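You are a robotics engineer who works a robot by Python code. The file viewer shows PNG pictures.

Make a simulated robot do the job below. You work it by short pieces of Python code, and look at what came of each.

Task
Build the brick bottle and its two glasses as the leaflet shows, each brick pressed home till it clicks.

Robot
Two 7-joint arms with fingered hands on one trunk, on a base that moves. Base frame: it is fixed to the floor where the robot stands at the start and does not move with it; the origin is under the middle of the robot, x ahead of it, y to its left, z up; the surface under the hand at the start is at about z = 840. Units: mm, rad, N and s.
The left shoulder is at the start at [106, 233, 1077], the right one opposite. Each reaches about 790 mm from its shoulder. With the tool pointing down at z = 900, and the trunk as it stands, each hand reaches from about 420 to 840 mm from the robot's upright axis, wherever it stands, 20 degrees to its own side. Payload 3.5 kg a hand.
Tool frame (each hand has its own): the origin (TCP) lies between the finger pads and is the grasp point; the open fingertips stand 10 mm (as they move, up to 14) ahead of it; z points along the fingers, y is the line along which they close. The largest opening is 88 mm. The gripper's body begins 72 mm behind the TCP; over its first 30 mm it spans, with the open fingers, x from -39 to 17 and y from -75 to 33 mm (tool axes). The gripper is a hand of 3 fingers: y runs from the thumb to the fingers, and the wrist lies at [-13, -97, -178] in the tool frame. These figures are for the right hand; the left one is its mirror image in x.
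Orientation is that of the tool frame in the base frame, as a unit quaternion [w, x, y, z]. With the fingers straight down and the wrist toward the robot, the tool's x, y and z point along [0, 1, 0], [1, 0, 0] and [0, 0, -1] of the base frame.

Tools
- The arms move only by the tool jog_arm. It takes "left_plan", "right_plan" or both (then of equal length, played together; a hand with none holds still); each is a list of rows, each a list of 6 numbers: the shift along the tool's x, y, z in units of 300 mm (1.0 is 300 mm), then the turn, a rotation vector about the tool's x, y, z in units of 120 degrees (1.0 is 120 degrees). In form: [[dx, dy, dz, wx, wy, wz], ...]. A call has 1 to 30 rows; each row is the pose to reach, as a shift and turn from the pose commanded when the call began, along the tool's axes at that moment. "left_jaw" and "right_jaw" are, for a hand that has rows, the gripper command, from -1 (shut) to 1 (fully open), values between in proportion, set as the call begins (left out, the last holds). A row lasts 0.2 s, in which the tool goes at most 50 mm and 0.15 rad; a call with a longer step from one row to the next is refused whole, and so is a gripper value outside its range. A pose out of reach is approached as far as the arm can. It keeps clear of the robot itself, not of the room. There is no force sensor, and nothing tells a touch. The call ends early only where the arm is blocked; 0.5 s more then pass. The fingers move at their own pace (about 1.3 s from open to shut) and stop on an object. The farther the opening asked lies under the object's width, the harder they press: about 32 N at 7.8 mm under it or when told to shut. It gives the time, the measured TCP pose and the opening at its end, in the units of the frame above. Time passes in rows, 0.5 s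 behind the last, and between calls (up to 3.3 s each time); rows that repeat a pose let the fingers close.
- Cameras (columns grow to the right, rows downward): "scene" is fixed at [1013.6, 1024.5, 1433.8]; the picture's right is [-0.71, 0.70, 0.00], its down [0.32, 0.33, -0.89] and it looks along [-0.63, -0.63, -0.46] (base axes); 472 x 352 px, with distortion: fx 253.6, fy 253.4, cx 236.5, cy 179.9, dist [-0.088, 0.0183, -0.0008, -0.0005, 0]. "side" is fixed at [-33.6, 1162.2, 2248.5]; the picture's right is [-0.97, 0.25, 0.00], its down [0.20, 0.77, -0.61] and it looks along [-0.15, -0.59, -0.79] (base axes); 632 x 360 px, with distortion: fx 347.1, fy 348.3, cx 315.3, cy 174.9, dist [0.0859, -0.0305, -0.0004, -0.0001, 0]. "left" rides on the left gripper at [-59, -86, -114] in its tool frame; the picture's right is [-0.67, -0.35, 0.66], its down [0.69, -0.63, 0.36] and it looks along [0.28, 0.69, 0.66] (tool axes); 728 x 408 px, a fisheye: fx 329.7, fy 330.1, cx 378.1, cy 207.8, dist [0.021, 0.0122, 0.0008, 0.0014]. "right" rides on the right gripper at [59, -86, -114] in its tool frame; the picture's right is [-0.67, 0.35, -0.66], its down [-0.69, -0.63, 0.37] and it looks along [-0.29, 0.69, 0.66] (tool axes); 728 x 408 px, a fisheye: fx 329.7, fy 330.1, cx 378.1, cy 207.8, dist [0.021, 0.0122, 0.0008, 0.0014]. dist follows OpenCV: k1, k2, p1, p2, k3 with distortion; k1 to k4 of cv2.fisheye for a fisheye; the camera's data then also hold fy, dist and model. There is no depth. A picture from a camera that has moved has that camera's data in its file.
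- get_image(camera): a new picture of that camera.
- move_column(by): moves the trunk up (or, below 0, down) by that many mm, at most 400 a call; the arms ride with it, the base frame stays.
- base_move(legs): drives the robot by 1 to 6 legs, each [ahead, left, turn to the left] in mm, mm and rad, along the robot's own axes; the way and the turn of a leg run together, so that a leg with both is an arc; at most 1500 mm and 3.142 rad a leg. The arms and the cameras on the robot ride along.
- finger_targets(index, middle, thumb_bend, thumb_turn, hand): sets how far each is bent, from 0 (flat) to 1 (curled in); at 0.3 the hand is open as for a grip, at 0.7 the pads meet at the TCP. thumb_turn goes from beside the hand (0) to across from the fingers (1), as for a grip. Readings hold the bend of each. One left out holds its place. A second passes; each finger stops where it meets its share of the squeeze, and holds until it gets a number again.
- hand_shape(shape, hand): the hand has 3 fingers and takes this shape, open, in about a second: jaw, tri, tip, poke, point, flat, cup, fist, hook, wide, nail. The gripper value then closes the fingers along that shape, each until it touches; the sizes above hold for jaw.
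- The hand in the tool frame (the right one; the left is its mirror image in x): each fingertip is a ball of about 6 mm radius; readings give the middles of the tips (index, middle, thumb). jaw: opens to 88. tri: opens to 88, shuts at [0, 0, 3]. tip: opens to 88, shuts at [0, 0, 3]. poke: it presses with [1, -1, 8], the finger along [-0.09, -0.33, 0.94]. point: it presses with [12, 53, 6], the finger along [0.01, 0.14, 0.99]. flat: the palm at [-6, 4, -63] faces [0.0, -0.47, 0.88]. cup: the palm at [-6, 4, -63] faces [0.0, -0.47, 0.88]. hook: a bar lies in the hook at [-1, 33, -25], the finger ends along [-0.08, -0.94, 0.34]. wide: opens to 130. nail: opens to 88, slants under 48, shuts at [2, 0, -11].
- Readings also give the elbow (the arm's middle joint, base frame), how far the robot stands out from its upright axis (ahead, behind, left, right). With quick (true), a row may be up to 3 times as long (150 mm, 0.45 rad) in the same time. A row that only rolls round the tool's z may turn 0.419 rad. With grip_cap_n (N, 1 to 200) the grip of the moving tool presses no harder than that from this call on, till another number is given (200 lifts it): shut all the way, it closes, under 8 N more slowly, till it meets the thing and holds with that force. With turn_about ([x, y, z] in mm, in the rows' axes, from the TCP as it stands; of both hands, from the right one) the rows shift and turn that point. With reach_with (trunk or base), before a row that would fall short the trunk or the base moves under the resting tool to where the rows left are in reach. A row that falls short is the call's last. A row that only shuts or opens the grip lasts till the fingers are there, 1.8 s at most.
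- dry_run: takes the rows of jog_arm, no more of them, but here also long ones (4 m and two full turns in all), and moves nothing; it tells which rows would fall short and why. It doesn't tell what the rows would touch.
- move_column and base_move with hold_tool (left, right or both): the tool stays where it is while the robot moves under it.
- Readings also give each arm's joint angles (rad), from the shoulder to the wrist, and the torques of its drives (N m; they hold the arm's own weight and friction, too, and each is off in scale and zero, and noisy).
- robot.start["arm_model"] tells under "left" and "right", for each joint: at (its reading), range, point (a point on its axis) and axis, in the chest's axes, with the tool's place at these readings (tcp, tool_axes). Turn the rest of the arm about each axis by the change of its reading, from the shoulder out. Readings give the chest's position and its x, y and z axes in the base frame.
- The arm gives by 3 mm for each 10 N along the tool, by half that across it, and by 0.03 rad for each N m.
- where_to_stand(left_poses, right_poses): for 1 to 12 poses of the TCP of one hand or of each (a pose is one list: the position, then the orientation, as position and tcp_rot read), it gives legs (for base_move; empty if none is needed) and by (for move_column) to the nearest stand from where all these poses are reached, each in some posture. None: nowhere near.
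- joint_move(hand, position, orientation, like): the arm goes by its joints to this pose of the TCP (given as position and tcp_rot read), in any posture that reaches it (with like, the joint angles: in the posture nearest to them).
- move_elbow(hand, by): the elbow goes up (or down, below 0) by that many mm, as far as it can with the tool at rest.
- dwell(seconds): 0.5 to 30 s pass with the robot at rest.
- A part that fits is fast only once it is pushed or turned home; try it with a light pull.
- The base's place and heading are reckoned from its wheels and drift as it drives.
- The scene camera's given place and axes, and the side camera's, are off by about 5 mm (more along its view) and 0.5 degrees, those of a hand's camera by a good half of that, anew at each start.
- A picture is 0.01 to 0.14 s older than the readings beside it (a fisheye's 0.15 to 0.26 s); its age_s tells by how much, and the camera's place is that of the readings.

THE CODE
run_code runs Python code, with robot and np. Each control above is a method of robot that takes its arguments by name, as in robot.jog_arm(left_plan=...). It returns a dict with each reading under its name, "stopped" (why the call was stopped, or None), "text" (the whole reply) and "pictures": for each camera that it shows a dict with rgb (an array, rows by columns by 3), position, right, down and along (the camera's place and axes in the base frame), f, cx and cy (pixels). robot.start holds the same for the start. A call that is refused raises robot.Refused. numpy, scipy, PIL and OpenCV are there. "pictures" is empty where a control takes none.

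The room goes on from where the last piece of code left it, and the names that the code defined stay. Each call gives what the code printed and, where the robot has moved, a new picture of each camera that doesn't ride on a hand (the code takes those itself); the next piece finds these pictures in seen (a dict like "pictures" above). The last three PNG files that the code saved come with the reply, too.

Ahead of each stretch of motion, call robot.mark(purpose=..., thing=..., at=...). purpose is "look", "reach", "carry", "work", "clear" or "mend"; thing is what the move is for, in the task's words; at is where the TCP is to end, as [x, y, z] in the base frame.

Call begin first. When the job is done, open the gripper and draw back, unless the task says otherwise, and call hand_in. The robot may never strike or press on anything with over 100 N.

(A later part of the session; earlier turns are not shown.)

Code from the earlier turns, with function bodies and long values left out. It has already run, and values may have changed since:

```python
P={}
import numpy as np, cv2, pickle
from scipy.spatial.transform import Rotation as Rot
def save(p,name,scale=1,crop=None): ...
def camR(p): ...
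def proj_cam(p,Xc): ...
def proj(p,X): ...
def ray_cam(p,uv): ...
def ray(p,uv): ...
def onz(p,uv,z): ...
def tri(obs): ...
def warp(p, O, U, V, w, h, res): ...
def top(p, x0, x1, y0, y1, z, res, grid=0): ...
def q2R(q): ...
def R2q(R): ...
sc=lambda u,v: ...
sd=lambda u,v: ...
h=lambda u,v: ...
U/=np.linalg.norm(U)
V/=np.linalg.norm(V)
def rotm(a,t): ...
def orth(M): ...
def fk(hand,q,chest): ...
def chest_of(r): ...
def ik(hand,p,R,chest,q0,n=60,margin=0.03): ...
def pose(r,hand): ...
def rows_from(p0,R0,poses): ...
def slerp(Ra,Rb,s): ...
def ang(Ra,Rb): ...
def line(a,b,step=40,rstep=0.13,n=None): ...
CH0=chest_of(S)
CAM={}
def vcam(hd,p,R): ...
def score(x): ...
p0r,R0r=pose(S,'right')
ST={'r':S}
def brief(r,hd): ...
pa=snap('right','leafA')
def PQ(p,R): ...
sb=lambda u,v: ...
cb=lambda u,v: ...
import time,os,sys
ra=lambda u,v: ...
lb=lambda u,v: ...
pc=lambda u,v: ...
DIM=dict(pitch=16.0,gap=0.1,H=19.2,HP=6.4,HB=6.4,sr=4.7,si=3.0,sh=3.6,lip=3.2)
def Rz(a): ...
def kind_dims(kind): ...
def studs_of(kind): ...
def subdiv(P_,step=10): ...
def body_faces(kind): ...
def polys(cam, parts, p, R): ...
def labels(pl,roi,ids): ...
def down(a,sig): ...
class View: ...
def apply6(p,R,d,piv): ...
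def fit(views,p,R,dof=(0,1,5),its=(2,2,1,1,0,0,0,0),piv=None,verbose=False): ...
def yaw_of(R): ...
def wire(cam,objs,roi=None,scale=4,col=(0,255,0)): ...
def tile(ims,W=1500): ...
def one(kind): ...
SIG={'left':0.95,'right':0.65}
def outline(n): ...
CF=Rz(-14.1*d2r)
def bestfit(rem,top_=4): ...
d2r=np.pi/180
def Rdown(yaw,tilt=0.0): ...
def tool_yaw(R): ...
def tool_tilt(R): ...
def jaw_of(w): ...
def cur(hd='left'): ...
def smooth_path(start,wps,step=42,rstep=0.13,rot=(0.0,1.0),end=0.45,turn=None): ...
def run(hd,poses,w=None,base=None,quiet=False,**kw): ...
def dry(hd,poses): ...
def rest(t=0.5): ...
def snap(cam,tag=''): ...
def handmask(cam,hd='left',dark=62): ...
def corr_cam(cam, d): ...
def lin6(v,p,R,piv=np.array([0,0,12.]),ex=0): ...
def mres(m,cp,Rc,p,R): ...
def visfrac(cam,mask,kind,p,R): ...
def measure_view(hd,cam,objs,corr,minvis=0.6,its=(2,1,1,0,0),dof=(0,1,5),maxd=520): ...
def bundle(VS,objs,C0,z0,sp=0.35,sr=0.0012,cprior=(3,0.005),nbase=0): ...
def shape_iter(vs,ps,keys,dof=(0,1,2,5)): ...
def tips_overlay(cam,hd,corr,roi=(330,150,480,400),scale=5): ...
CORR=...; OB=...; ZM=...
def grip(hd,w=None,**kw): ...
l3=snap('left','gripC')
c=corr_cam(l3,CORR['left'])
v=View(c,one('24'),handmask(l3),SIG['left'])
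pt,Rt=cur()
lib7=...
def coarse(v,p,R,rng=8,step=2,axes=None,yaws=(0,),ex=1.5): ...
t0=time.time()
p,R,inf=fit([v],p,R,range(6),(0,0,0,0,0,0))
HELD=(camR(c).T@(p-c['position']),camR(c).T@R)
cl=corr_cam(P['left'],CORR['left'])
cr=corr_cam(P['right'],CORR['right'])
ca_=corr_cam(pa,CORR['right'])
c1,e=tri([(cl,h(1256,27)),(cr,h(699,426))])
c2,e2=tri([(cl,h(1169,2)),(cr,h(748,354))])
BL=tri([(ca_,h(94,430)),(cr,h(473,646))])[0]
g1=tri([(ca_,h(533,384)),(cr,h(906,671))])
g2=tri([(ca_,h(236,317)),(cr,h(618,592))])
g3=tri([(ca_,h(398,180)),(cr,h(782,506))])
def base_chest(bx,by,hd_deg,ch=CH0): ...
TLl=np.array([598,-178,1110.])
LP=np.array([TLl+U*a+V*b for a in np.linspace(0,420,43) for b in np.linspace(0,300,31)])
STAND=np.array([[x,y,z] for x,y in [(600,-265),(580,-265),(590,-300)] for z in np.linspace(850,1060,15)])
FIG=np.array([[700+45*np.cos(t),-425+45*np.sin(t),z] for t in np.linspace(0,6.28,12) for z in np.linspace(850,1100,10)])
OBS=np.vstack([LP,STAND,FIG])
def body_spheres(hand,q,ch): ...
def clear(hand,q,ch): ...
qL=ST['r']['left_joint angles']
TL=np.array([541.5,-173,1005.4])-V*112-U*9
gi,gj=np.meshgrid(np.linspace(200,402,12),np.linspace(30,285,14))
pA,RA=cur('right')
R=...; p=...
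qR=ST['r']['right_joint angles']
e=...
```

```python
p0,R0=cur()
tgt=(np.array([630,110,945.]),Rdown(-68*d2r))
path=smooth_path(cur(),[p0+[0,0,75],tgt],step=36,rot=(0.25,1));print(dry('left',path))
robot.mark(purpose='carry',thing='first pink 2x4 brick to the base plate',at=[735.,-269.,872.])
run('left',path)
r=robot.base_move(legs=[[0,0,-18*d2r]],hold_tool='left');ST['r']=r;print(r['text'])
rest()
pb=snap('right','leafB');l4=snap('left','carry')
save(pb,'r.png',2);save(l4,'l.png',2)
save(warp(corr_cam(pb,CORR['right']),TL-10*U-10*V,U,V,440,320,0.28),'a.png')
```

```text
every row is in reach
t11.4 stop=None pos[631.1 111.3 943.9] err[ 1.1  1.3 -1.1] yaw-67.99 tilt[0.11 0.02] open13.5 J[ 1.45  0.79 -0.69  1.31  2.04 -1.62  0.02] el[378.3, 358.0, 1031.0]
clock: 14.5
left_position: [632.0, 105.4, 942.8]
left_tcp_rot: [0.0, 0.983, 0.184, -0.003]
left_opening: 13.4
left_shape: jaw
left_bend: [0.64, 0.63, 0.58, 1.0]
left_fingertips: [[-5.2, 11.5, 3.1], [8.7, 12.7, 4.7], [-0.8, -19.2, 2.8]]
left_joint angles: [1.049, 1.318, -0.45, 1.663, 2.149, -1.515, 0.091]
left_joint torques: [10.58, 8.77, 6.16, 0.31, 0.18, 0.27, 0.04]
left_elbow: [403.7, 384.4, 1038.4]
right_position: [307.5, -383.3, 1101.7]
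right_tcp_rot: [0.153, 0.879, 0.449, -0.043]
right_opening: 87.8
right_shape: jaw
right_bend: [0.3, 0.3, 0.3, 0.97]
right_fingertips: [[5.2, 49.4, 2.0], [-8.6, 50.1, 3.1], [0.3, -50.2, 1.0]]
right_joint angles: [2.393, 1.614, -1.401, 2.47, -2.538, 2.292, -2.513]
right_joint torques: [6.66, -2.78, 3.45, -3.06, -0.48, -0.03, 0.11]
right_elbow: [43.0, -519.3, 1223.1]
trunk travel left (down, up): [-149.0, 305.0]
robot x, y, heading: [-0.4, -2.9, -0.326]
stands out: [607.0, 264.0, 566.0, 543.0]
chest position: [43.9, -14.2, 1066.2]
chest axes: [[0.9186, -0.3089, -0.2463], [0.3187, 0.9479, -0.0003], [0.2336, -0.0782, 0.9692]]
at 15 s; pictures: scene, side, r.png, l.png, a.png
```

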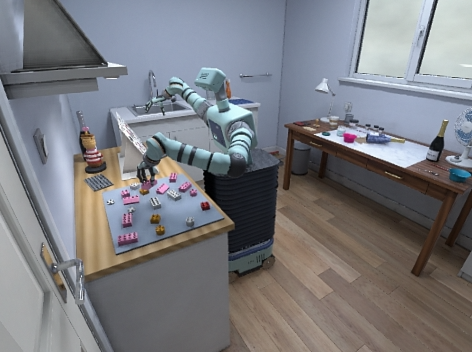

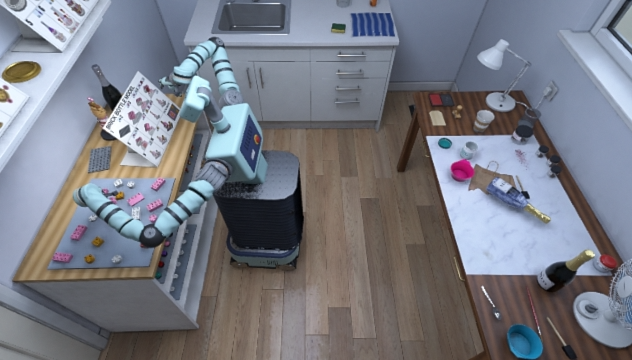

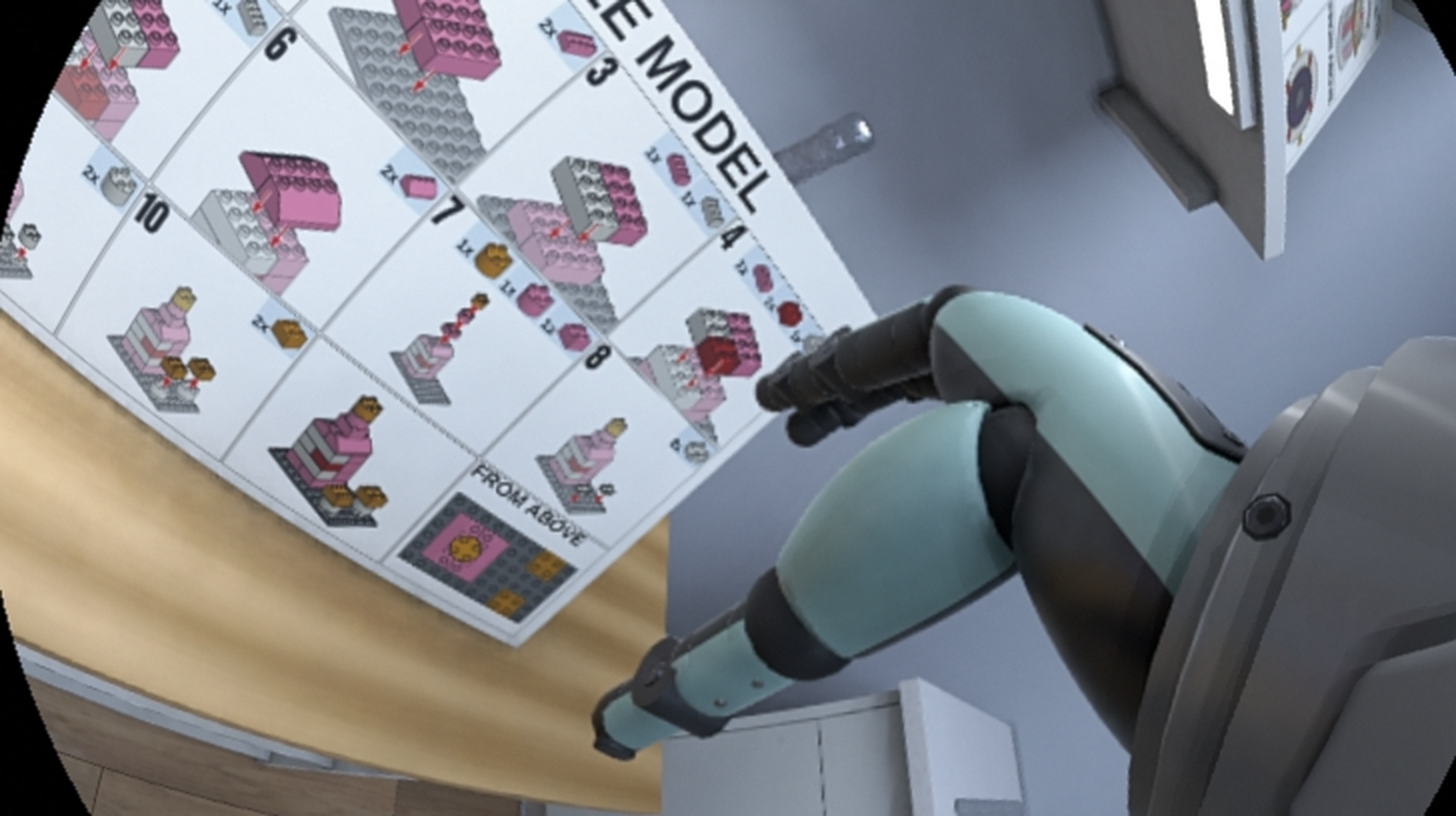

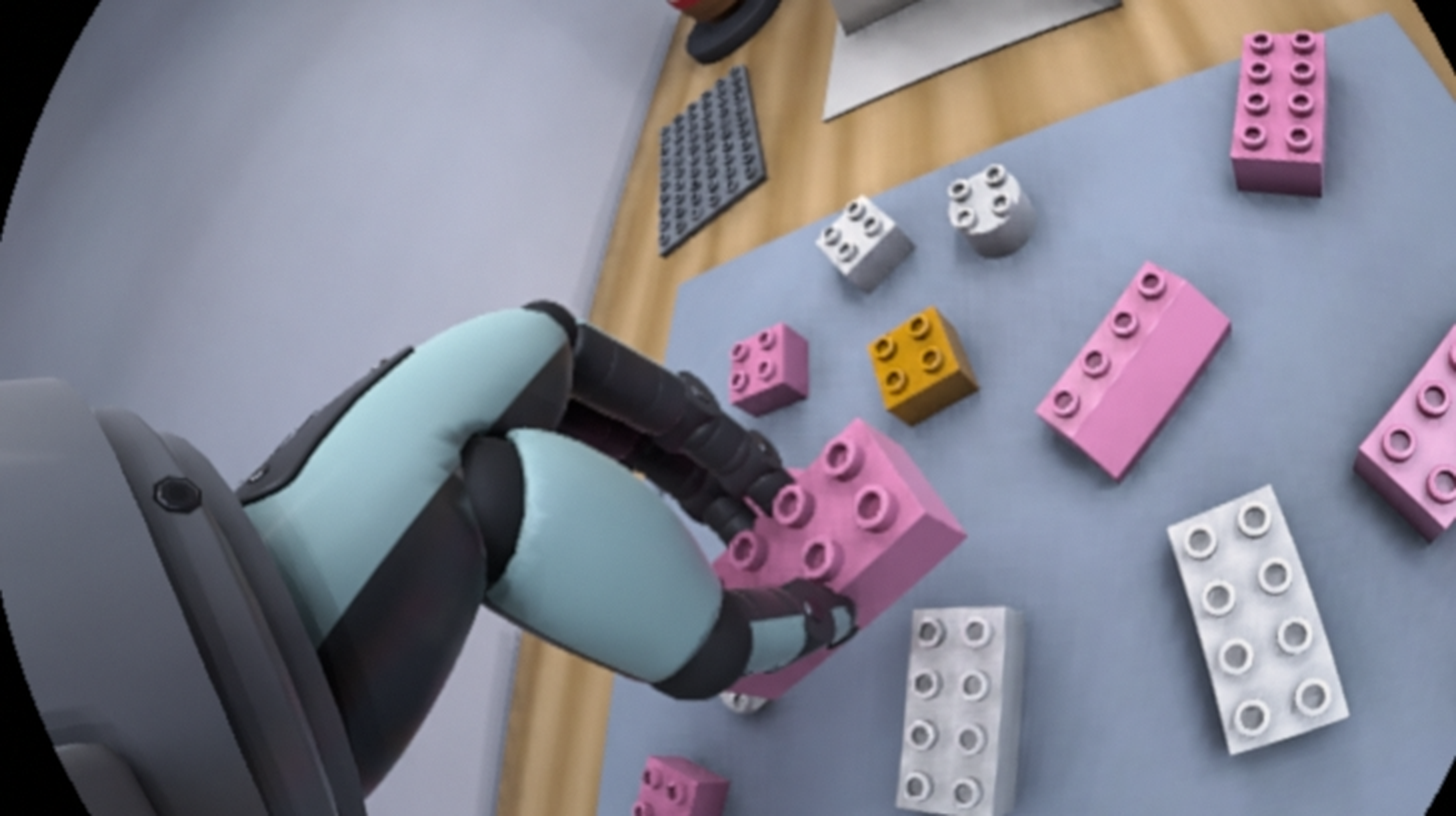

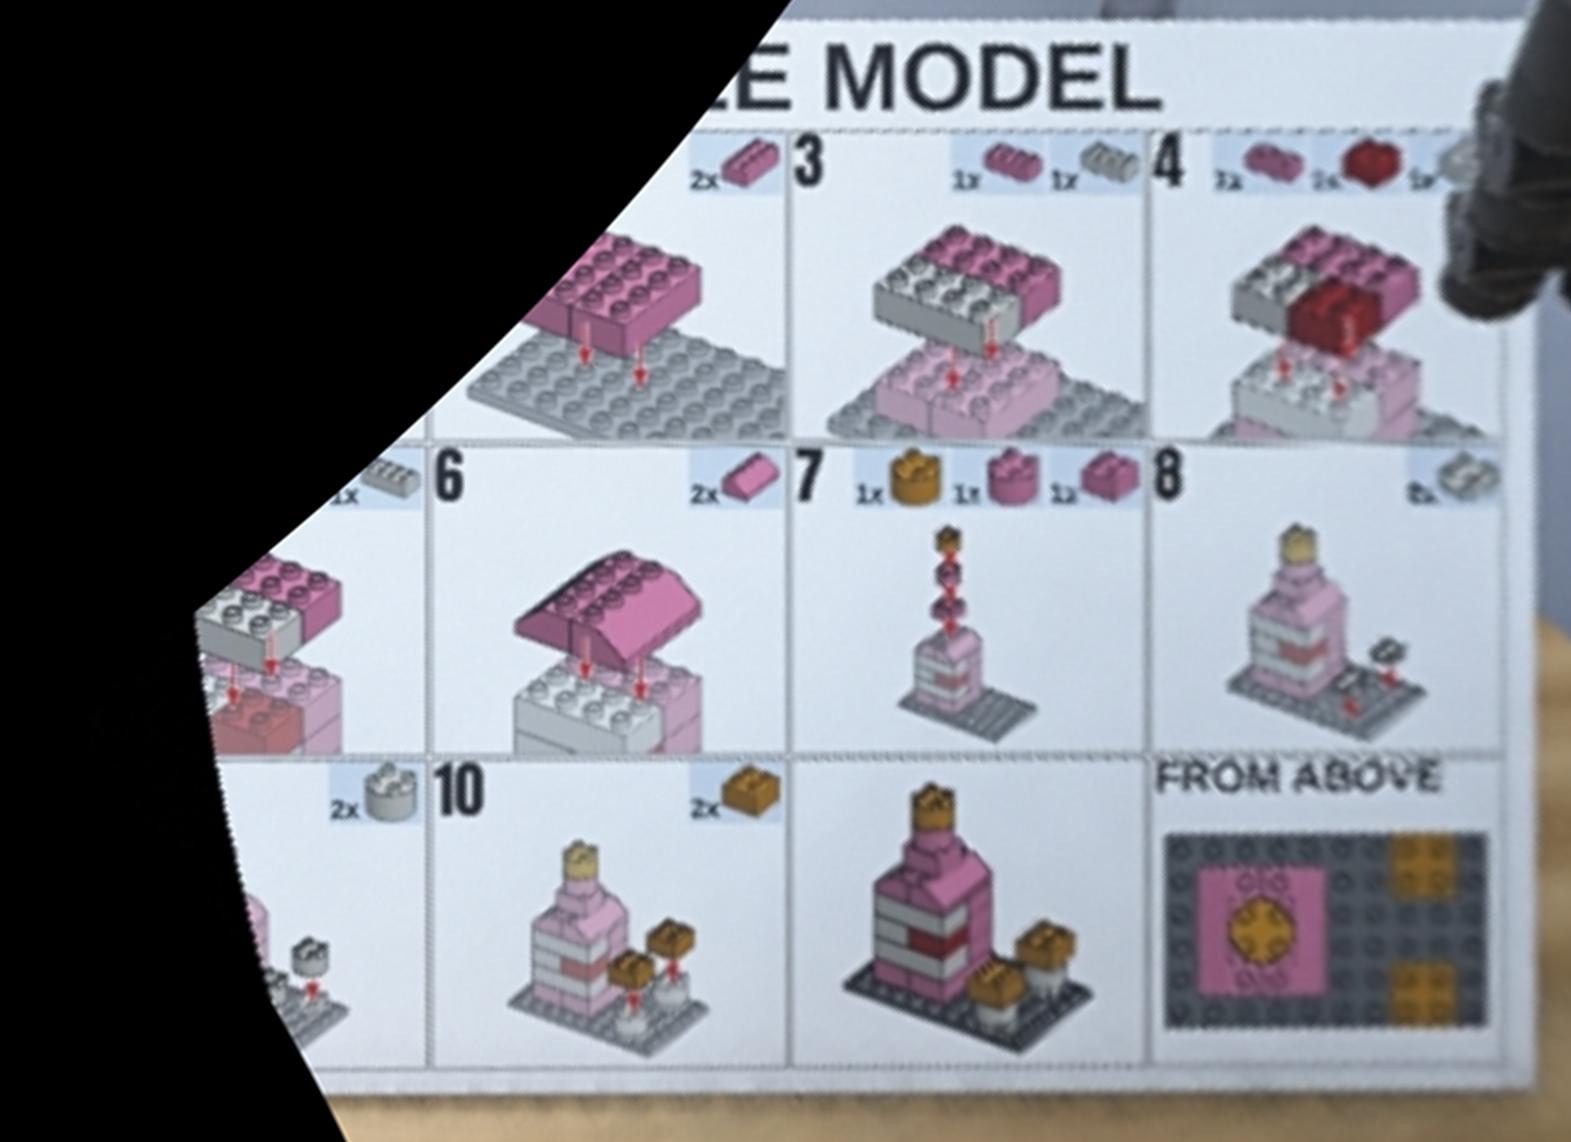

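```python
cb_=corr_cam(pb,CORR['right'])
save(np.hstack([warp(cb_,TL+215*U+125*V,U,V,60,170,0.16),warp(cb_,TL+320*U+30*V,U,V,95,170,0.16)]),'b.png')
def held_fit(cam,kind,H0,hd='left',search=0,dof=range(6),show=True,mask=None):
    c=corr_cam(cam,CORR[hd]);Rc=camR(c);p=c['position']+Rc@H0[0];R=Rc@H0[1]
    v=View(c,one(kind),handmask(cam,hd) if mask is None else mask,SIG[hd])
    if search: p,R=coarse(v,p,R,search,2);p,R,inf=fit([v],p,R,(0,1,5),(1,1,0));p,R,inf=fit([v],p,R,(0,1,2,5),(0,0,0))
    p,R,inf=fit([v],p,R,dof,(1,0,0,0,0,0,0))
    return (Rc.T@(p-c['position']),Rc.T@R),p,R,inf,c
H1,p,R,inf,c=held_fit(l4,'24',HELD)
C0=np.array([-58.7,-87.2,-114.2]);M0=CAM['left'][1]
def in_tool(H):
    d=CORR['left'];Mc=M0@Rot.from_rotvec(d[3:]).as_matrix();p=C0+M0@d[:3]+Mc@H[0];R=Mc@H[1]
    return p,np.degrees(R[:2,2]),yaw_of(R)
print(in_tool(HELD),in_tool(H1),inf['rms'])
def gam(cam,roi,s,g=0.65):
    x0,y0,x1,y1=roi;return cv2.resize((255*(np.asarray(cam['rgb'])[y0:y1,x0:x1]/255.)**g).astype(np.uint8),None,fx=s,fy=s,interpolation=cv2.INTER_CUBIC)
roi=(335,190,495,365)
save(tile([gam(l3,roi,4),gam(l4,roi,4),wire(c,[(one('24'),p,R)],roi,4)],1300),'a.png')
```

```text
(array([-1.87, -2.13, 21.26]), array([-0.04, -0.28]), -2.3420811646090645) (array([-2.22, -3.97, 20.51]), array([0.42, 3.41]), -1.0127663753752494) [15.0]
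at 15 s; pictures: b.png, a.png
```

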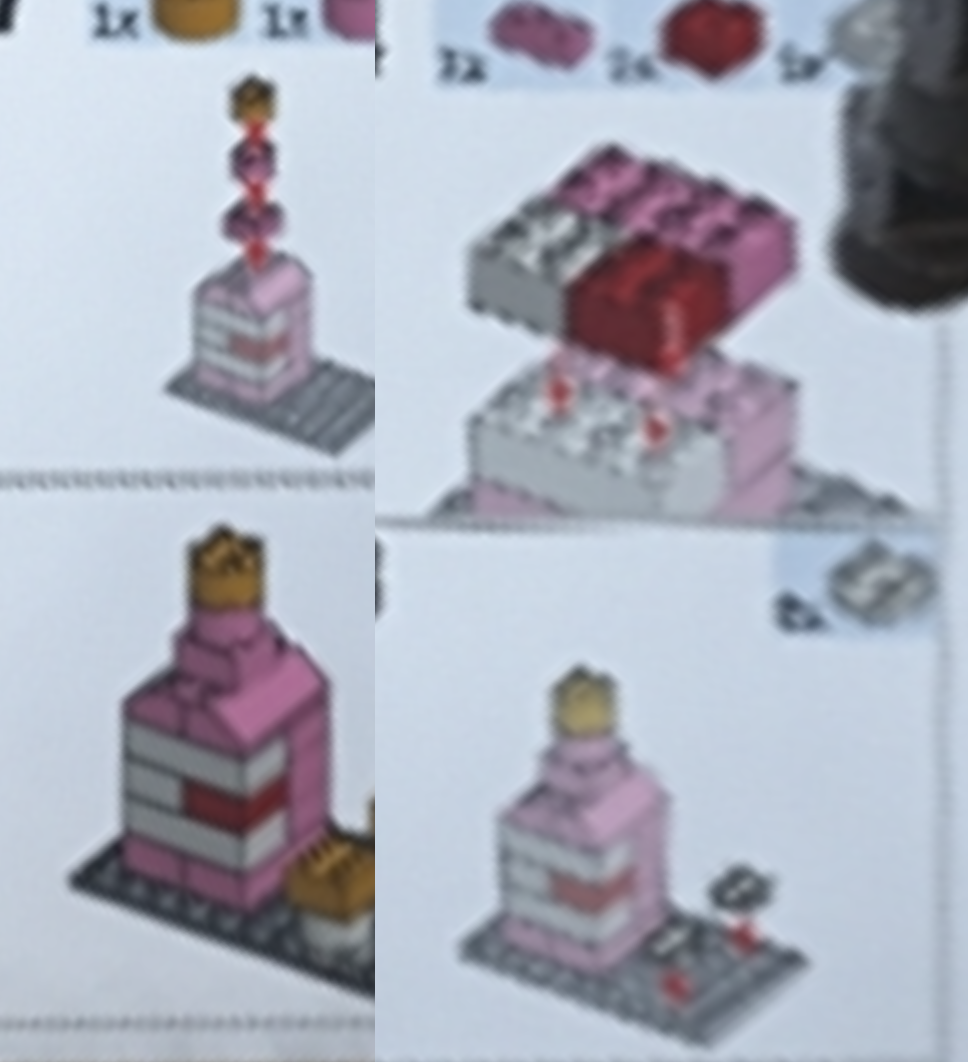

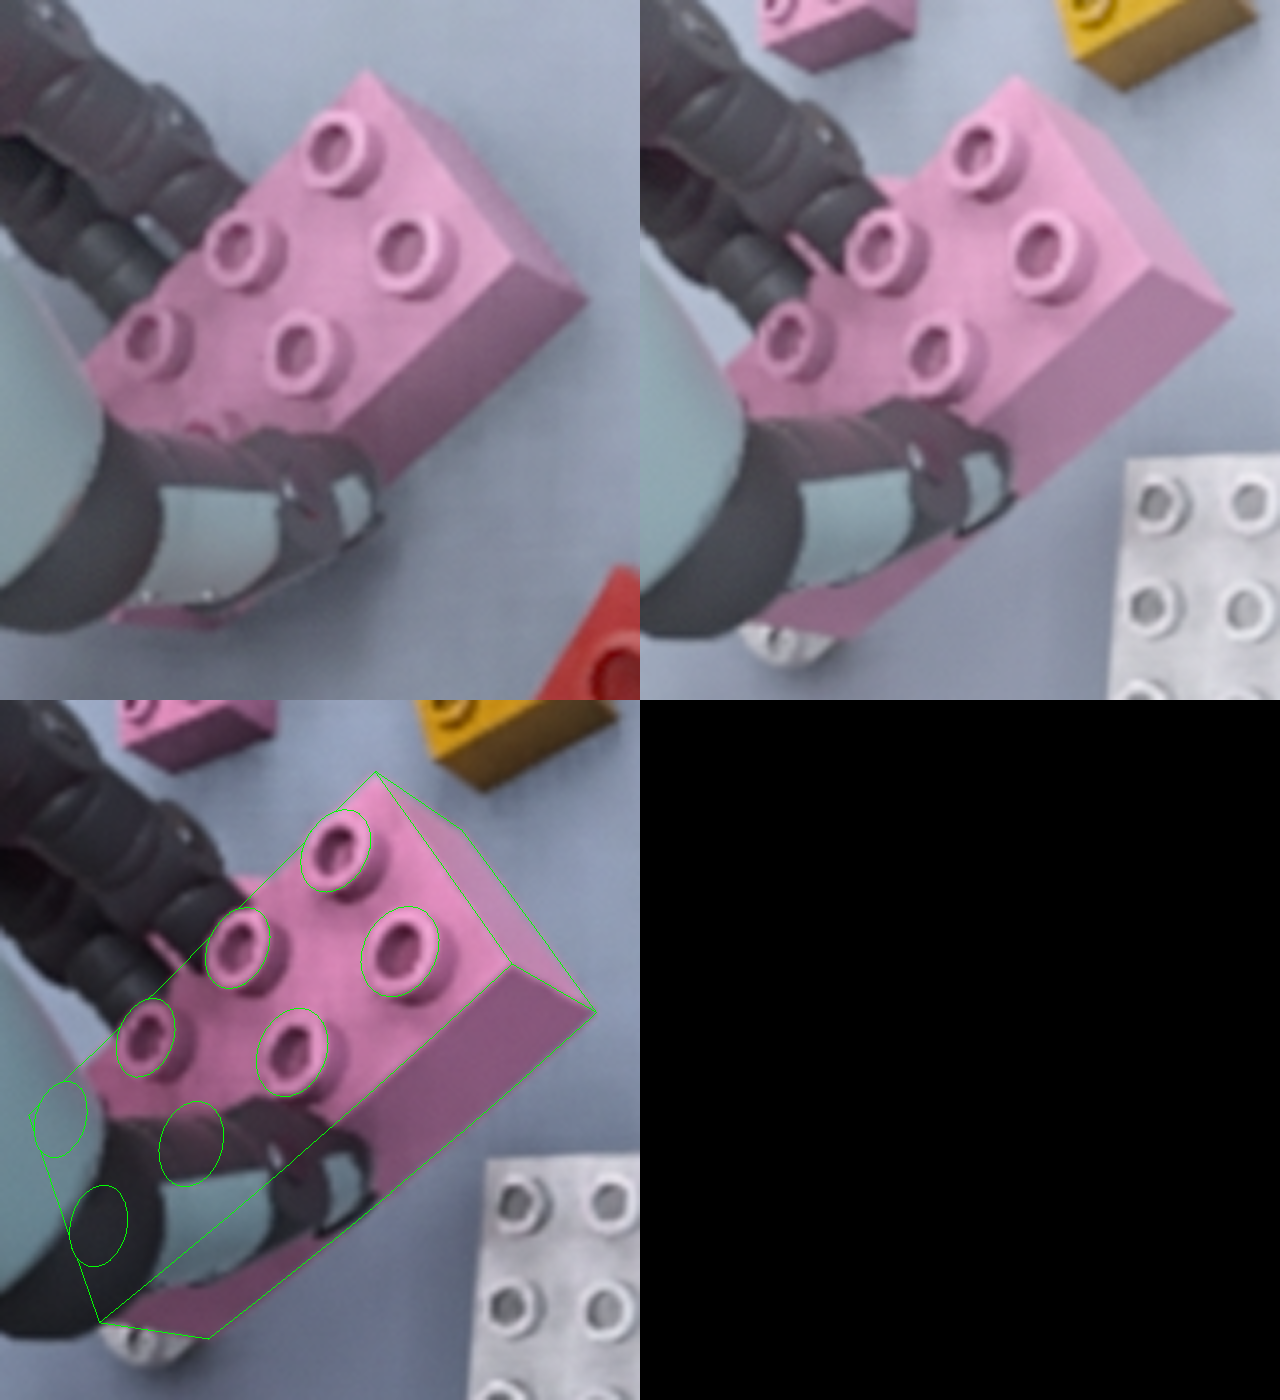

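```python
save(tips_overlay(l4,'left',CORR['left'],(335,200,460,345),6),'a.png')
save(tips_overlay(l3,'left',CORR['left'],(335,200,460,345),6),'b.png')
s1=robot.get_image(camera='scene')['pictures']['scene'];s2=robot.get_image(camera='side')['pictures']['side']
u=proj(s1,cur()[0]).astype(int);u2=proj(s2,cur()[0]).astype(int)
save(np.hstack([gam(s1,(u[0]-25,u[1]-35,u[0]+25,u[1]+15),14,0.8),gam(s2,(u2[0]-25,u2[1]-35,u2[0]+25,u2[1]+15),14,0.8)]),'c.png')
```

```text
at 15 s; pictures: a.png, b.png, c.png
```

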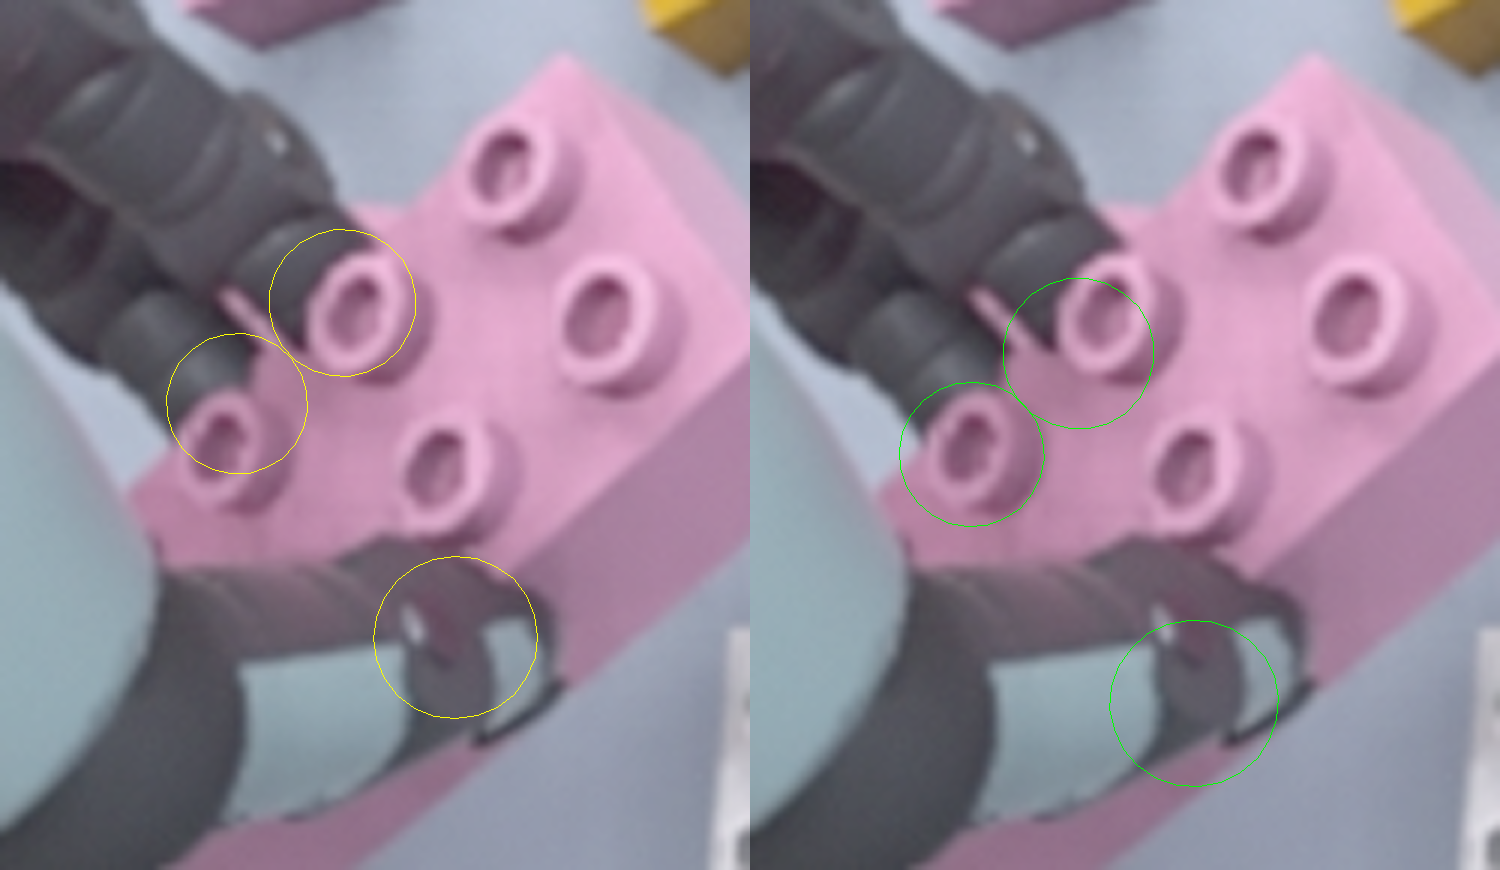

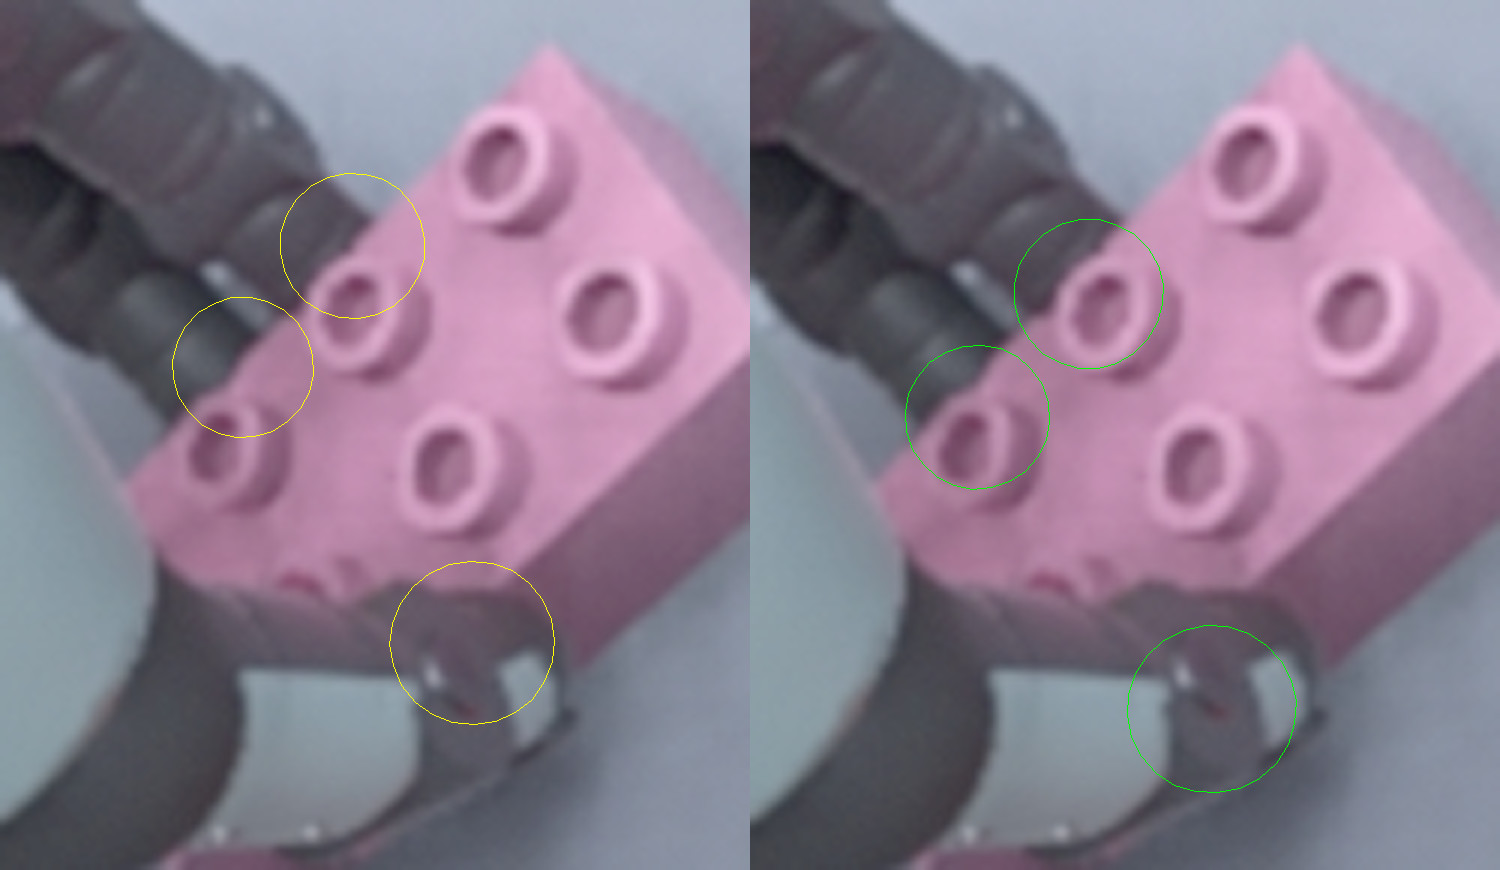

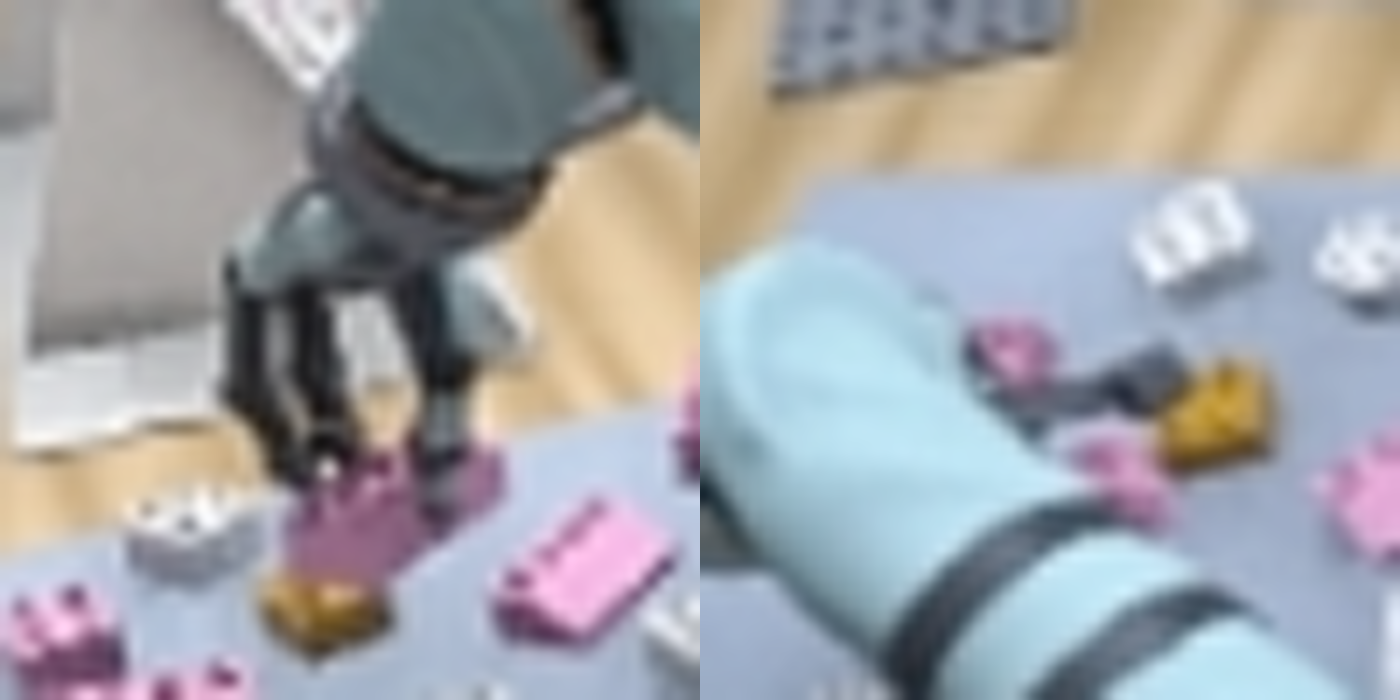

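```python
r=robot.base_move(legs=[[0,0,-39*d2r]],hold_tool='left');ST['r']=r;print(r['text'])
l5=snap('left','carry2');save(l5,'l.png',2)
c4=corr_cam(l4,CORR['left'])
v=View(c4,one('base'),handmask(l4),SIG['left'])
DIM['HB']=4.0
print(onz(c4,np.array([h(765,176),h(663,251),h(661,128),h(745,66)]),849))
```

```text
clock: 16.8
left_position: [633.4, 100.6, 943.9]
left_tcp_rot: [0.0, 0.983, 0.182, -0.001]
left_opening: 13.4
left_shape: jaw
left_bend: [0.64, 0.63, 0.58, 1.0]
left_fingertips: [[-5.2, 11.5, 3.1], [8.7, 12.7, 4.7], [-0.8, -19.2, 2.8]]
left_joint angles: [0.632, 1.627, -0.204, 1.761, 2.265, -1.304, -0.031]
left_joint torques: [7.55, 11.4, 5.96, -0.48, 0.21, 0.25, 0.07]
left_elbow: [398.0, 390.9, 1085.0]
right_position: [242.9, -425.0, 1101.4]
right_tcp_rot: [0.148, 0.912, 0.378, -0.055]
right_opening: 87.8
right_shape: jaw
right_bend: [0.3, 0.3, 0.3, 0.97]
right_fingertips: [[5.2, 49.4, 2.0], [-8.6, 50.1, 3.1], [0.3, -50.2, 1.0]]
right_joint angles: [2.391, 1.614, -1.401, 2.468, -2.538, 2.29, -2.513]
right_joint torques: [6.47, -2.43, 3.1, -3.32, -0.49, -0.06, 0.14]
right_elbow: [-40.5, -522.8, 1227.0]
trunk travel left (down, up): [-149.0, 305.0]
robot x, y, heading: [5.9, 0.6, -0.483]
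stands out: [558.0, 255.0, 592.0, 543.0]
chest position: [42.0, -21.9, 1065.8]
chest axes: [[0.8585, -0.45, -0.2459], [0.4641, 0.8858, -0.0004], [0.218, -0.1137, 0.9693]]
cut short: leg 1
[[ 679.8  -172.56  849.  ]
 [ 770.08 -175.3   849.  ]
 [ 775.63 -337.04  849.  ]
 [ 681.29 -322.92  849.  ]]
at 17 s; pictures: scene, side, l.png
```

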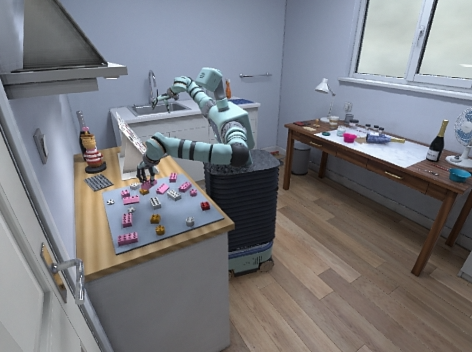

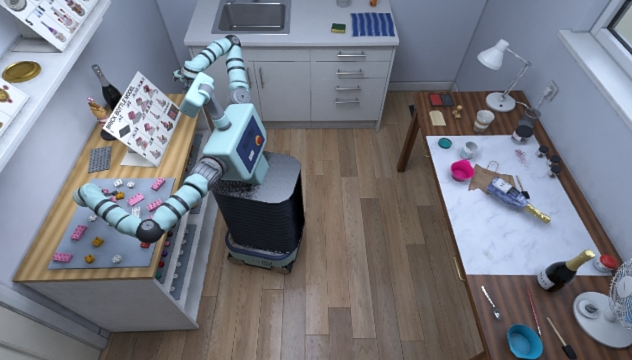

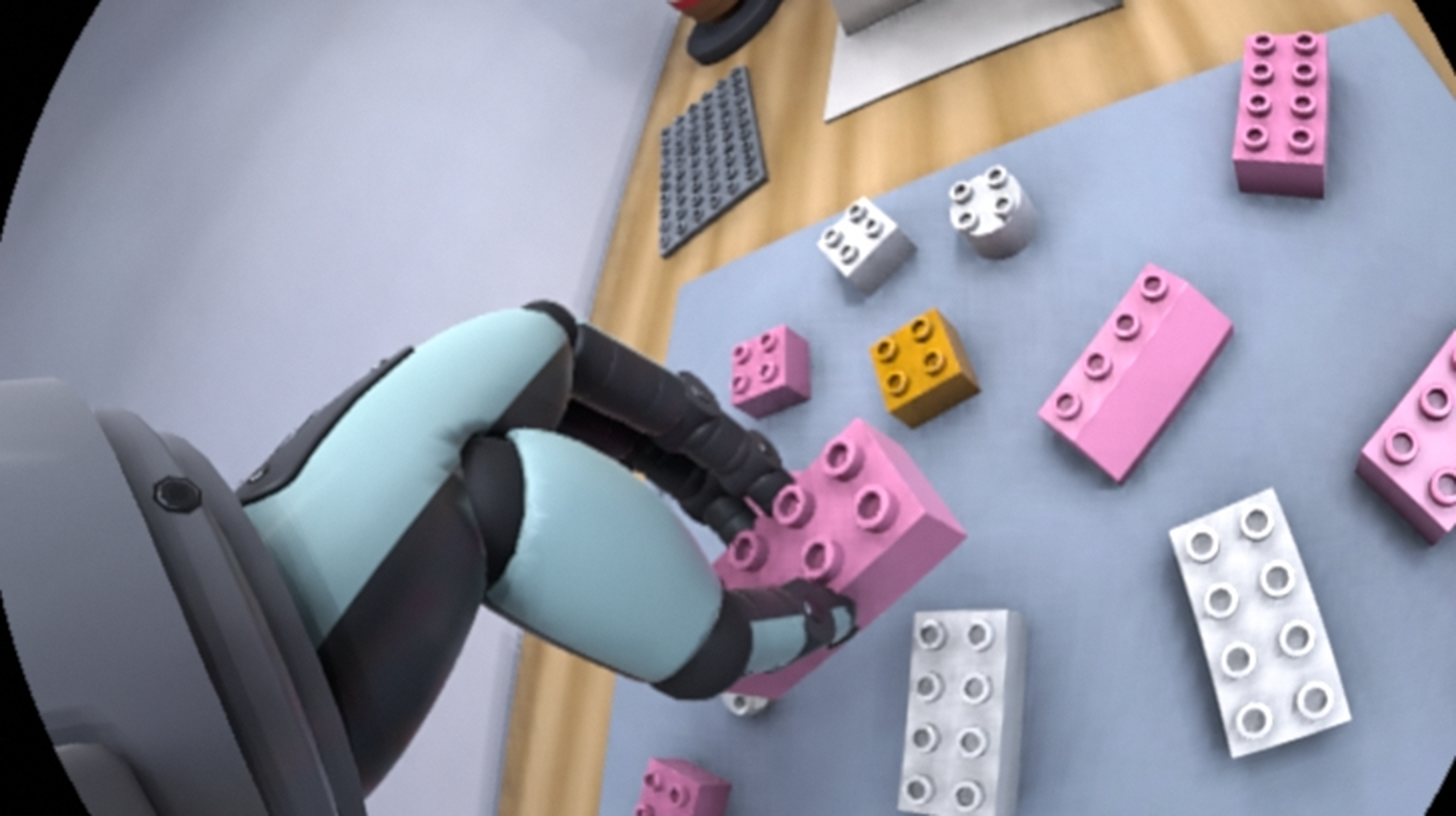

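```python
print(r['stopped'],[k for k in r if k not in ST['r'] or k.startswith('cut')],r.get('cut short'))
s1=seen['scene'];s2=seen['side']
save(np.hstack([gam(s2,(150,150,320,340),4.5,0.7),gam(s1,(180,170,300,360),4.5,0.7)[:819]]) if False else tile([gam(s2,(150,150,320,340),4.5,0.7),gam(s1,(180,162,300,352),4.5,0.7)]),'a.png')
for uv in [(197,328),(207,260),(214,200)]: X_=onz(P['side'],np.array(uv,float),0);print(uv,X_,X_@CF)
print(onz(P['scene'],np.array([230,347.]),0)@CF)
```

```text
None ['cut short'] leg 1
(197, 328) [512.96 428.69   0.  ] [393.07 540.74   0.  ]
(207, 260) [433.48   7.15   0.  ] [418.68 112.53   0.  ]
(214, 200) [ 353.83 -474.64    0.  ] [ 458.8  -374.14    0.  ]
[371.59 559.09   0.  ]
at 17 s; pictures: a.png
```

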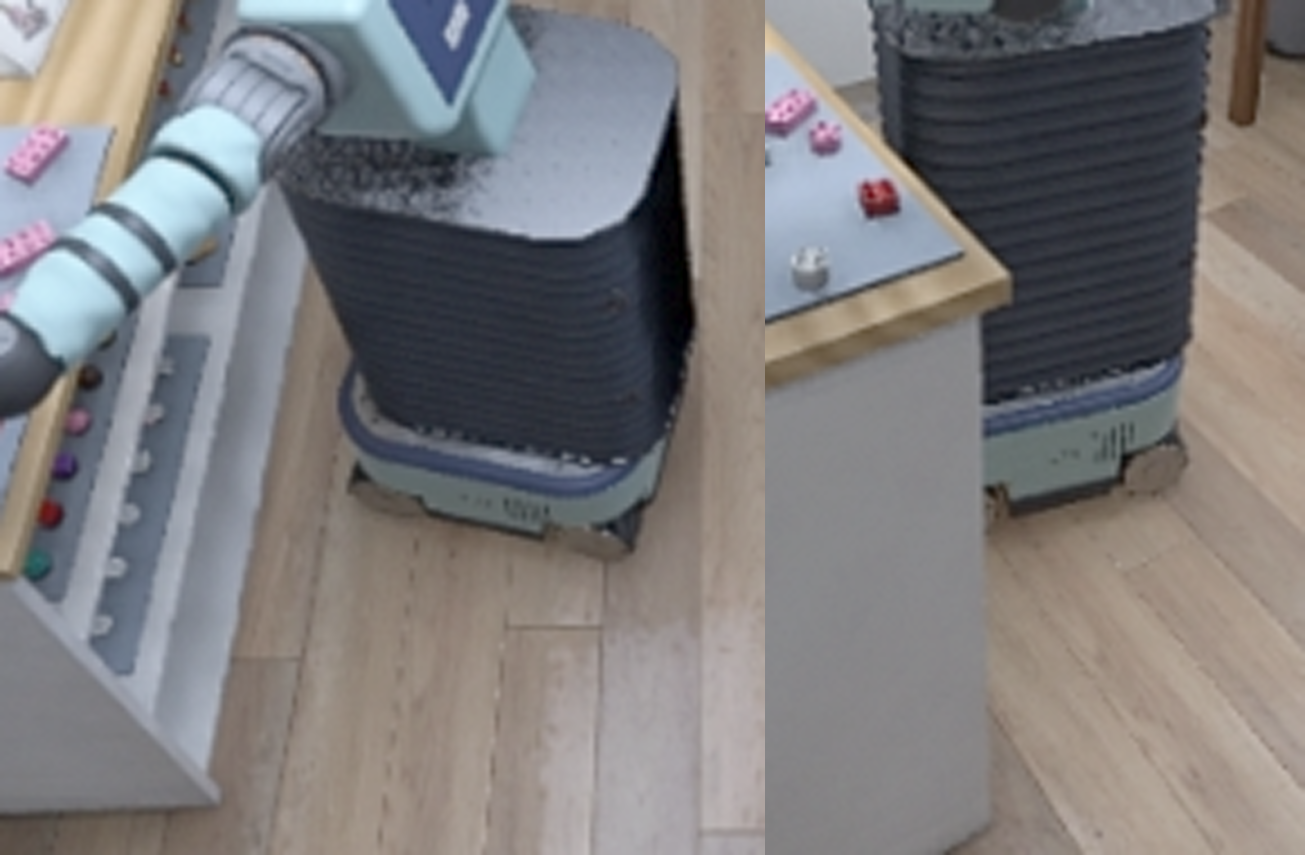

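```python
lib8 = r'''
def heldmask(cam,hd,kind,H,grow=5):
    mk=handmask(cam,hd)
    if H is None: return mk
    c=corr_cam(cam,CORR[hd]);Rc=camR(c)
    a=np.vstack([u for u,_ in polys(c,one(kind),c['position']+Rc@H[0],Rc@H[1])]);m=np.zeros((408,728),np.uint8)
    cv2.fillConvexPoly(m,cv2.convexHull(a.astype(np.float32)).astype(np.int32),1)
    return mk*(1-cv2.dilate(m,np.ones((2*grow+1,2*grow+1),np.uint8)))
def register(cam,hd,mk,names,rng=12,maxd=330,nmax=7):
    c=corr_cam(cam,CORR[hd])
    ns=[n for n in names if visfrac(c,mk,OB[n][0][0][1],*OB[n][1:])>0.8 and np.linalg.norm(OB[n][1]-c['position'])<maxd]
    ns.sort(key=lambda n:np.linalg.norm(OB[n][1]-c['position'])*(1 if OB[n][0][0][1] in('24','22','sl') else 1.4));ns=ns[:nmax]
    A=[];B=[];sh=np.zeros(3)
    for i,n in enumerate(ns):
        parts,p,R=OB[n];v=View(c,parts,mk,SIG[hd]);p1=p+sh
        if rng: p1,_=coarse(v,p1,R,rng if i==0 else 3,3 if i==0 else 3)
        p1,R1,inf=fit([v],p1,R,(0,1,5),(2,1,1,0,0));A.append(p);B.append(p1);sh=np.median(np.array(B)-np.array(A),0)
    A=np.array(A);B=np.array(B);a=A-A.mean(0);b=B-B.mean(0)
    th=np.arctan2((a[:,0]*b[:,1]-a[:,1]*b[:,0]).sum(),(a[:,:2]*b[:,:2]).sum());Q=Rz(th);t=B.mean(0)-Q@A.mean(0)
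    print('register',ns,'turn',round(th/d2r,2),'shift at them',B.mean(0)-A.mean(0),'resid',np.linalg.norm(A@Q.T+t-B,axis=1))
    return Q,t
def shift_world(Q,t):
    global OBS,WQ,Wt
    for n in OB: OB[n]=(OB[n][0],Q@OB[n][1]+t,Q@OB[n][2])
    OBS=OBS@Q.T+t;WQ,Wt=Q@WQ,Q@Wt+t
'''
open('lib8.py','w').write(lib8); exec(lib8)
WQ=np.eye(3);Wt=np.zeros(3)
for n in OB: OB[n][1][2]=ZM
OB0=dict(OB);print({n:(OB[n][1][:2].round(1).tolist(),round(yaw_of(OB[n][2]),1)) for n in OB})
del OB['C'];HELD=H1
mk=heldmask(l5,'left','24',HELD)
Q,t=register(l5,'left',mk,list(OB));shift_world(Q,t)
c5=corr_cam(l5,CORR['left']);v=View(c5,one('base'),mk,SIG['left'])
cs=onz(c5,np.array([h(767,178),h(664,252),h(662,129),h(746,68)]),849);print(cs)
pP=np.array([*cs.mean(0)[:2],845.]);RP=Rz(88*d2r)
pP,RP=coarse(v,pP,RP,6,2,ex=1);pP,RP,inf=fit([v],pP,RP,(0,1,5),(1,1,0,0,0));print(pP,yaw_of(RP),inf['rms'])
save(wire(c5,[(one('base'),pP,RP)],(310,20,410,140),9),'a.png')
```

```text
{'A': ([449.7, -8.0], 51.4), 'B': ([461.9, 115.3], 23.2), 'C': ([553.3, 265.3], 41.5), 'D': ([768.1, 178.1], 65.3), 'E': ([813.1, 284.3], -23.2), 'F': ([540.1, 143.9], 89.7), 'G': ([631.4, 144.2], 75.1), 'H': ([546.9, 58.3], 30.6), 'I': ([695.5, 50.6], -26.3), 'J': ([692.0, -18.7], -7.7), 'K': ([629.3, -57.5], 20.5), 'L': ([493.6, 306.6], -24.0), 'M': ([619.3, 18.5], 3.6), 'N': ([686.3, 245.8], 49.0), 'O': ([708.6, 320.3], 17.7), 'Q': ([466.6, 187.0], 24.9), 'R': ([570.5, -33.2], -9.4), 'S': ([601.5, 351.7], 48.7), 'T': ([723.1, 113.0], 41.5), 'U': ([764.6, -4.7], 23.0)}
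register ['F', 'G', 'H', 'M', 'A', 'J', 'K'] turn -0.69 shift at them [-0.98 -6.55  0.  ] resid [0.15 0.16 0.27 0.05 0.55 0.37 0.3 ]
[[ 679.29 -172.58  849.  ]
 [ 770.11 -177.25  849.  ]
 [ 774.56 -337.93  849.  ]
 [ 680.67 -322.03  849.  ]]
[ 729.03 -255.83  845.  ] 90.3540511755918 [17.4]
at 17 s; pictures: a.png
```

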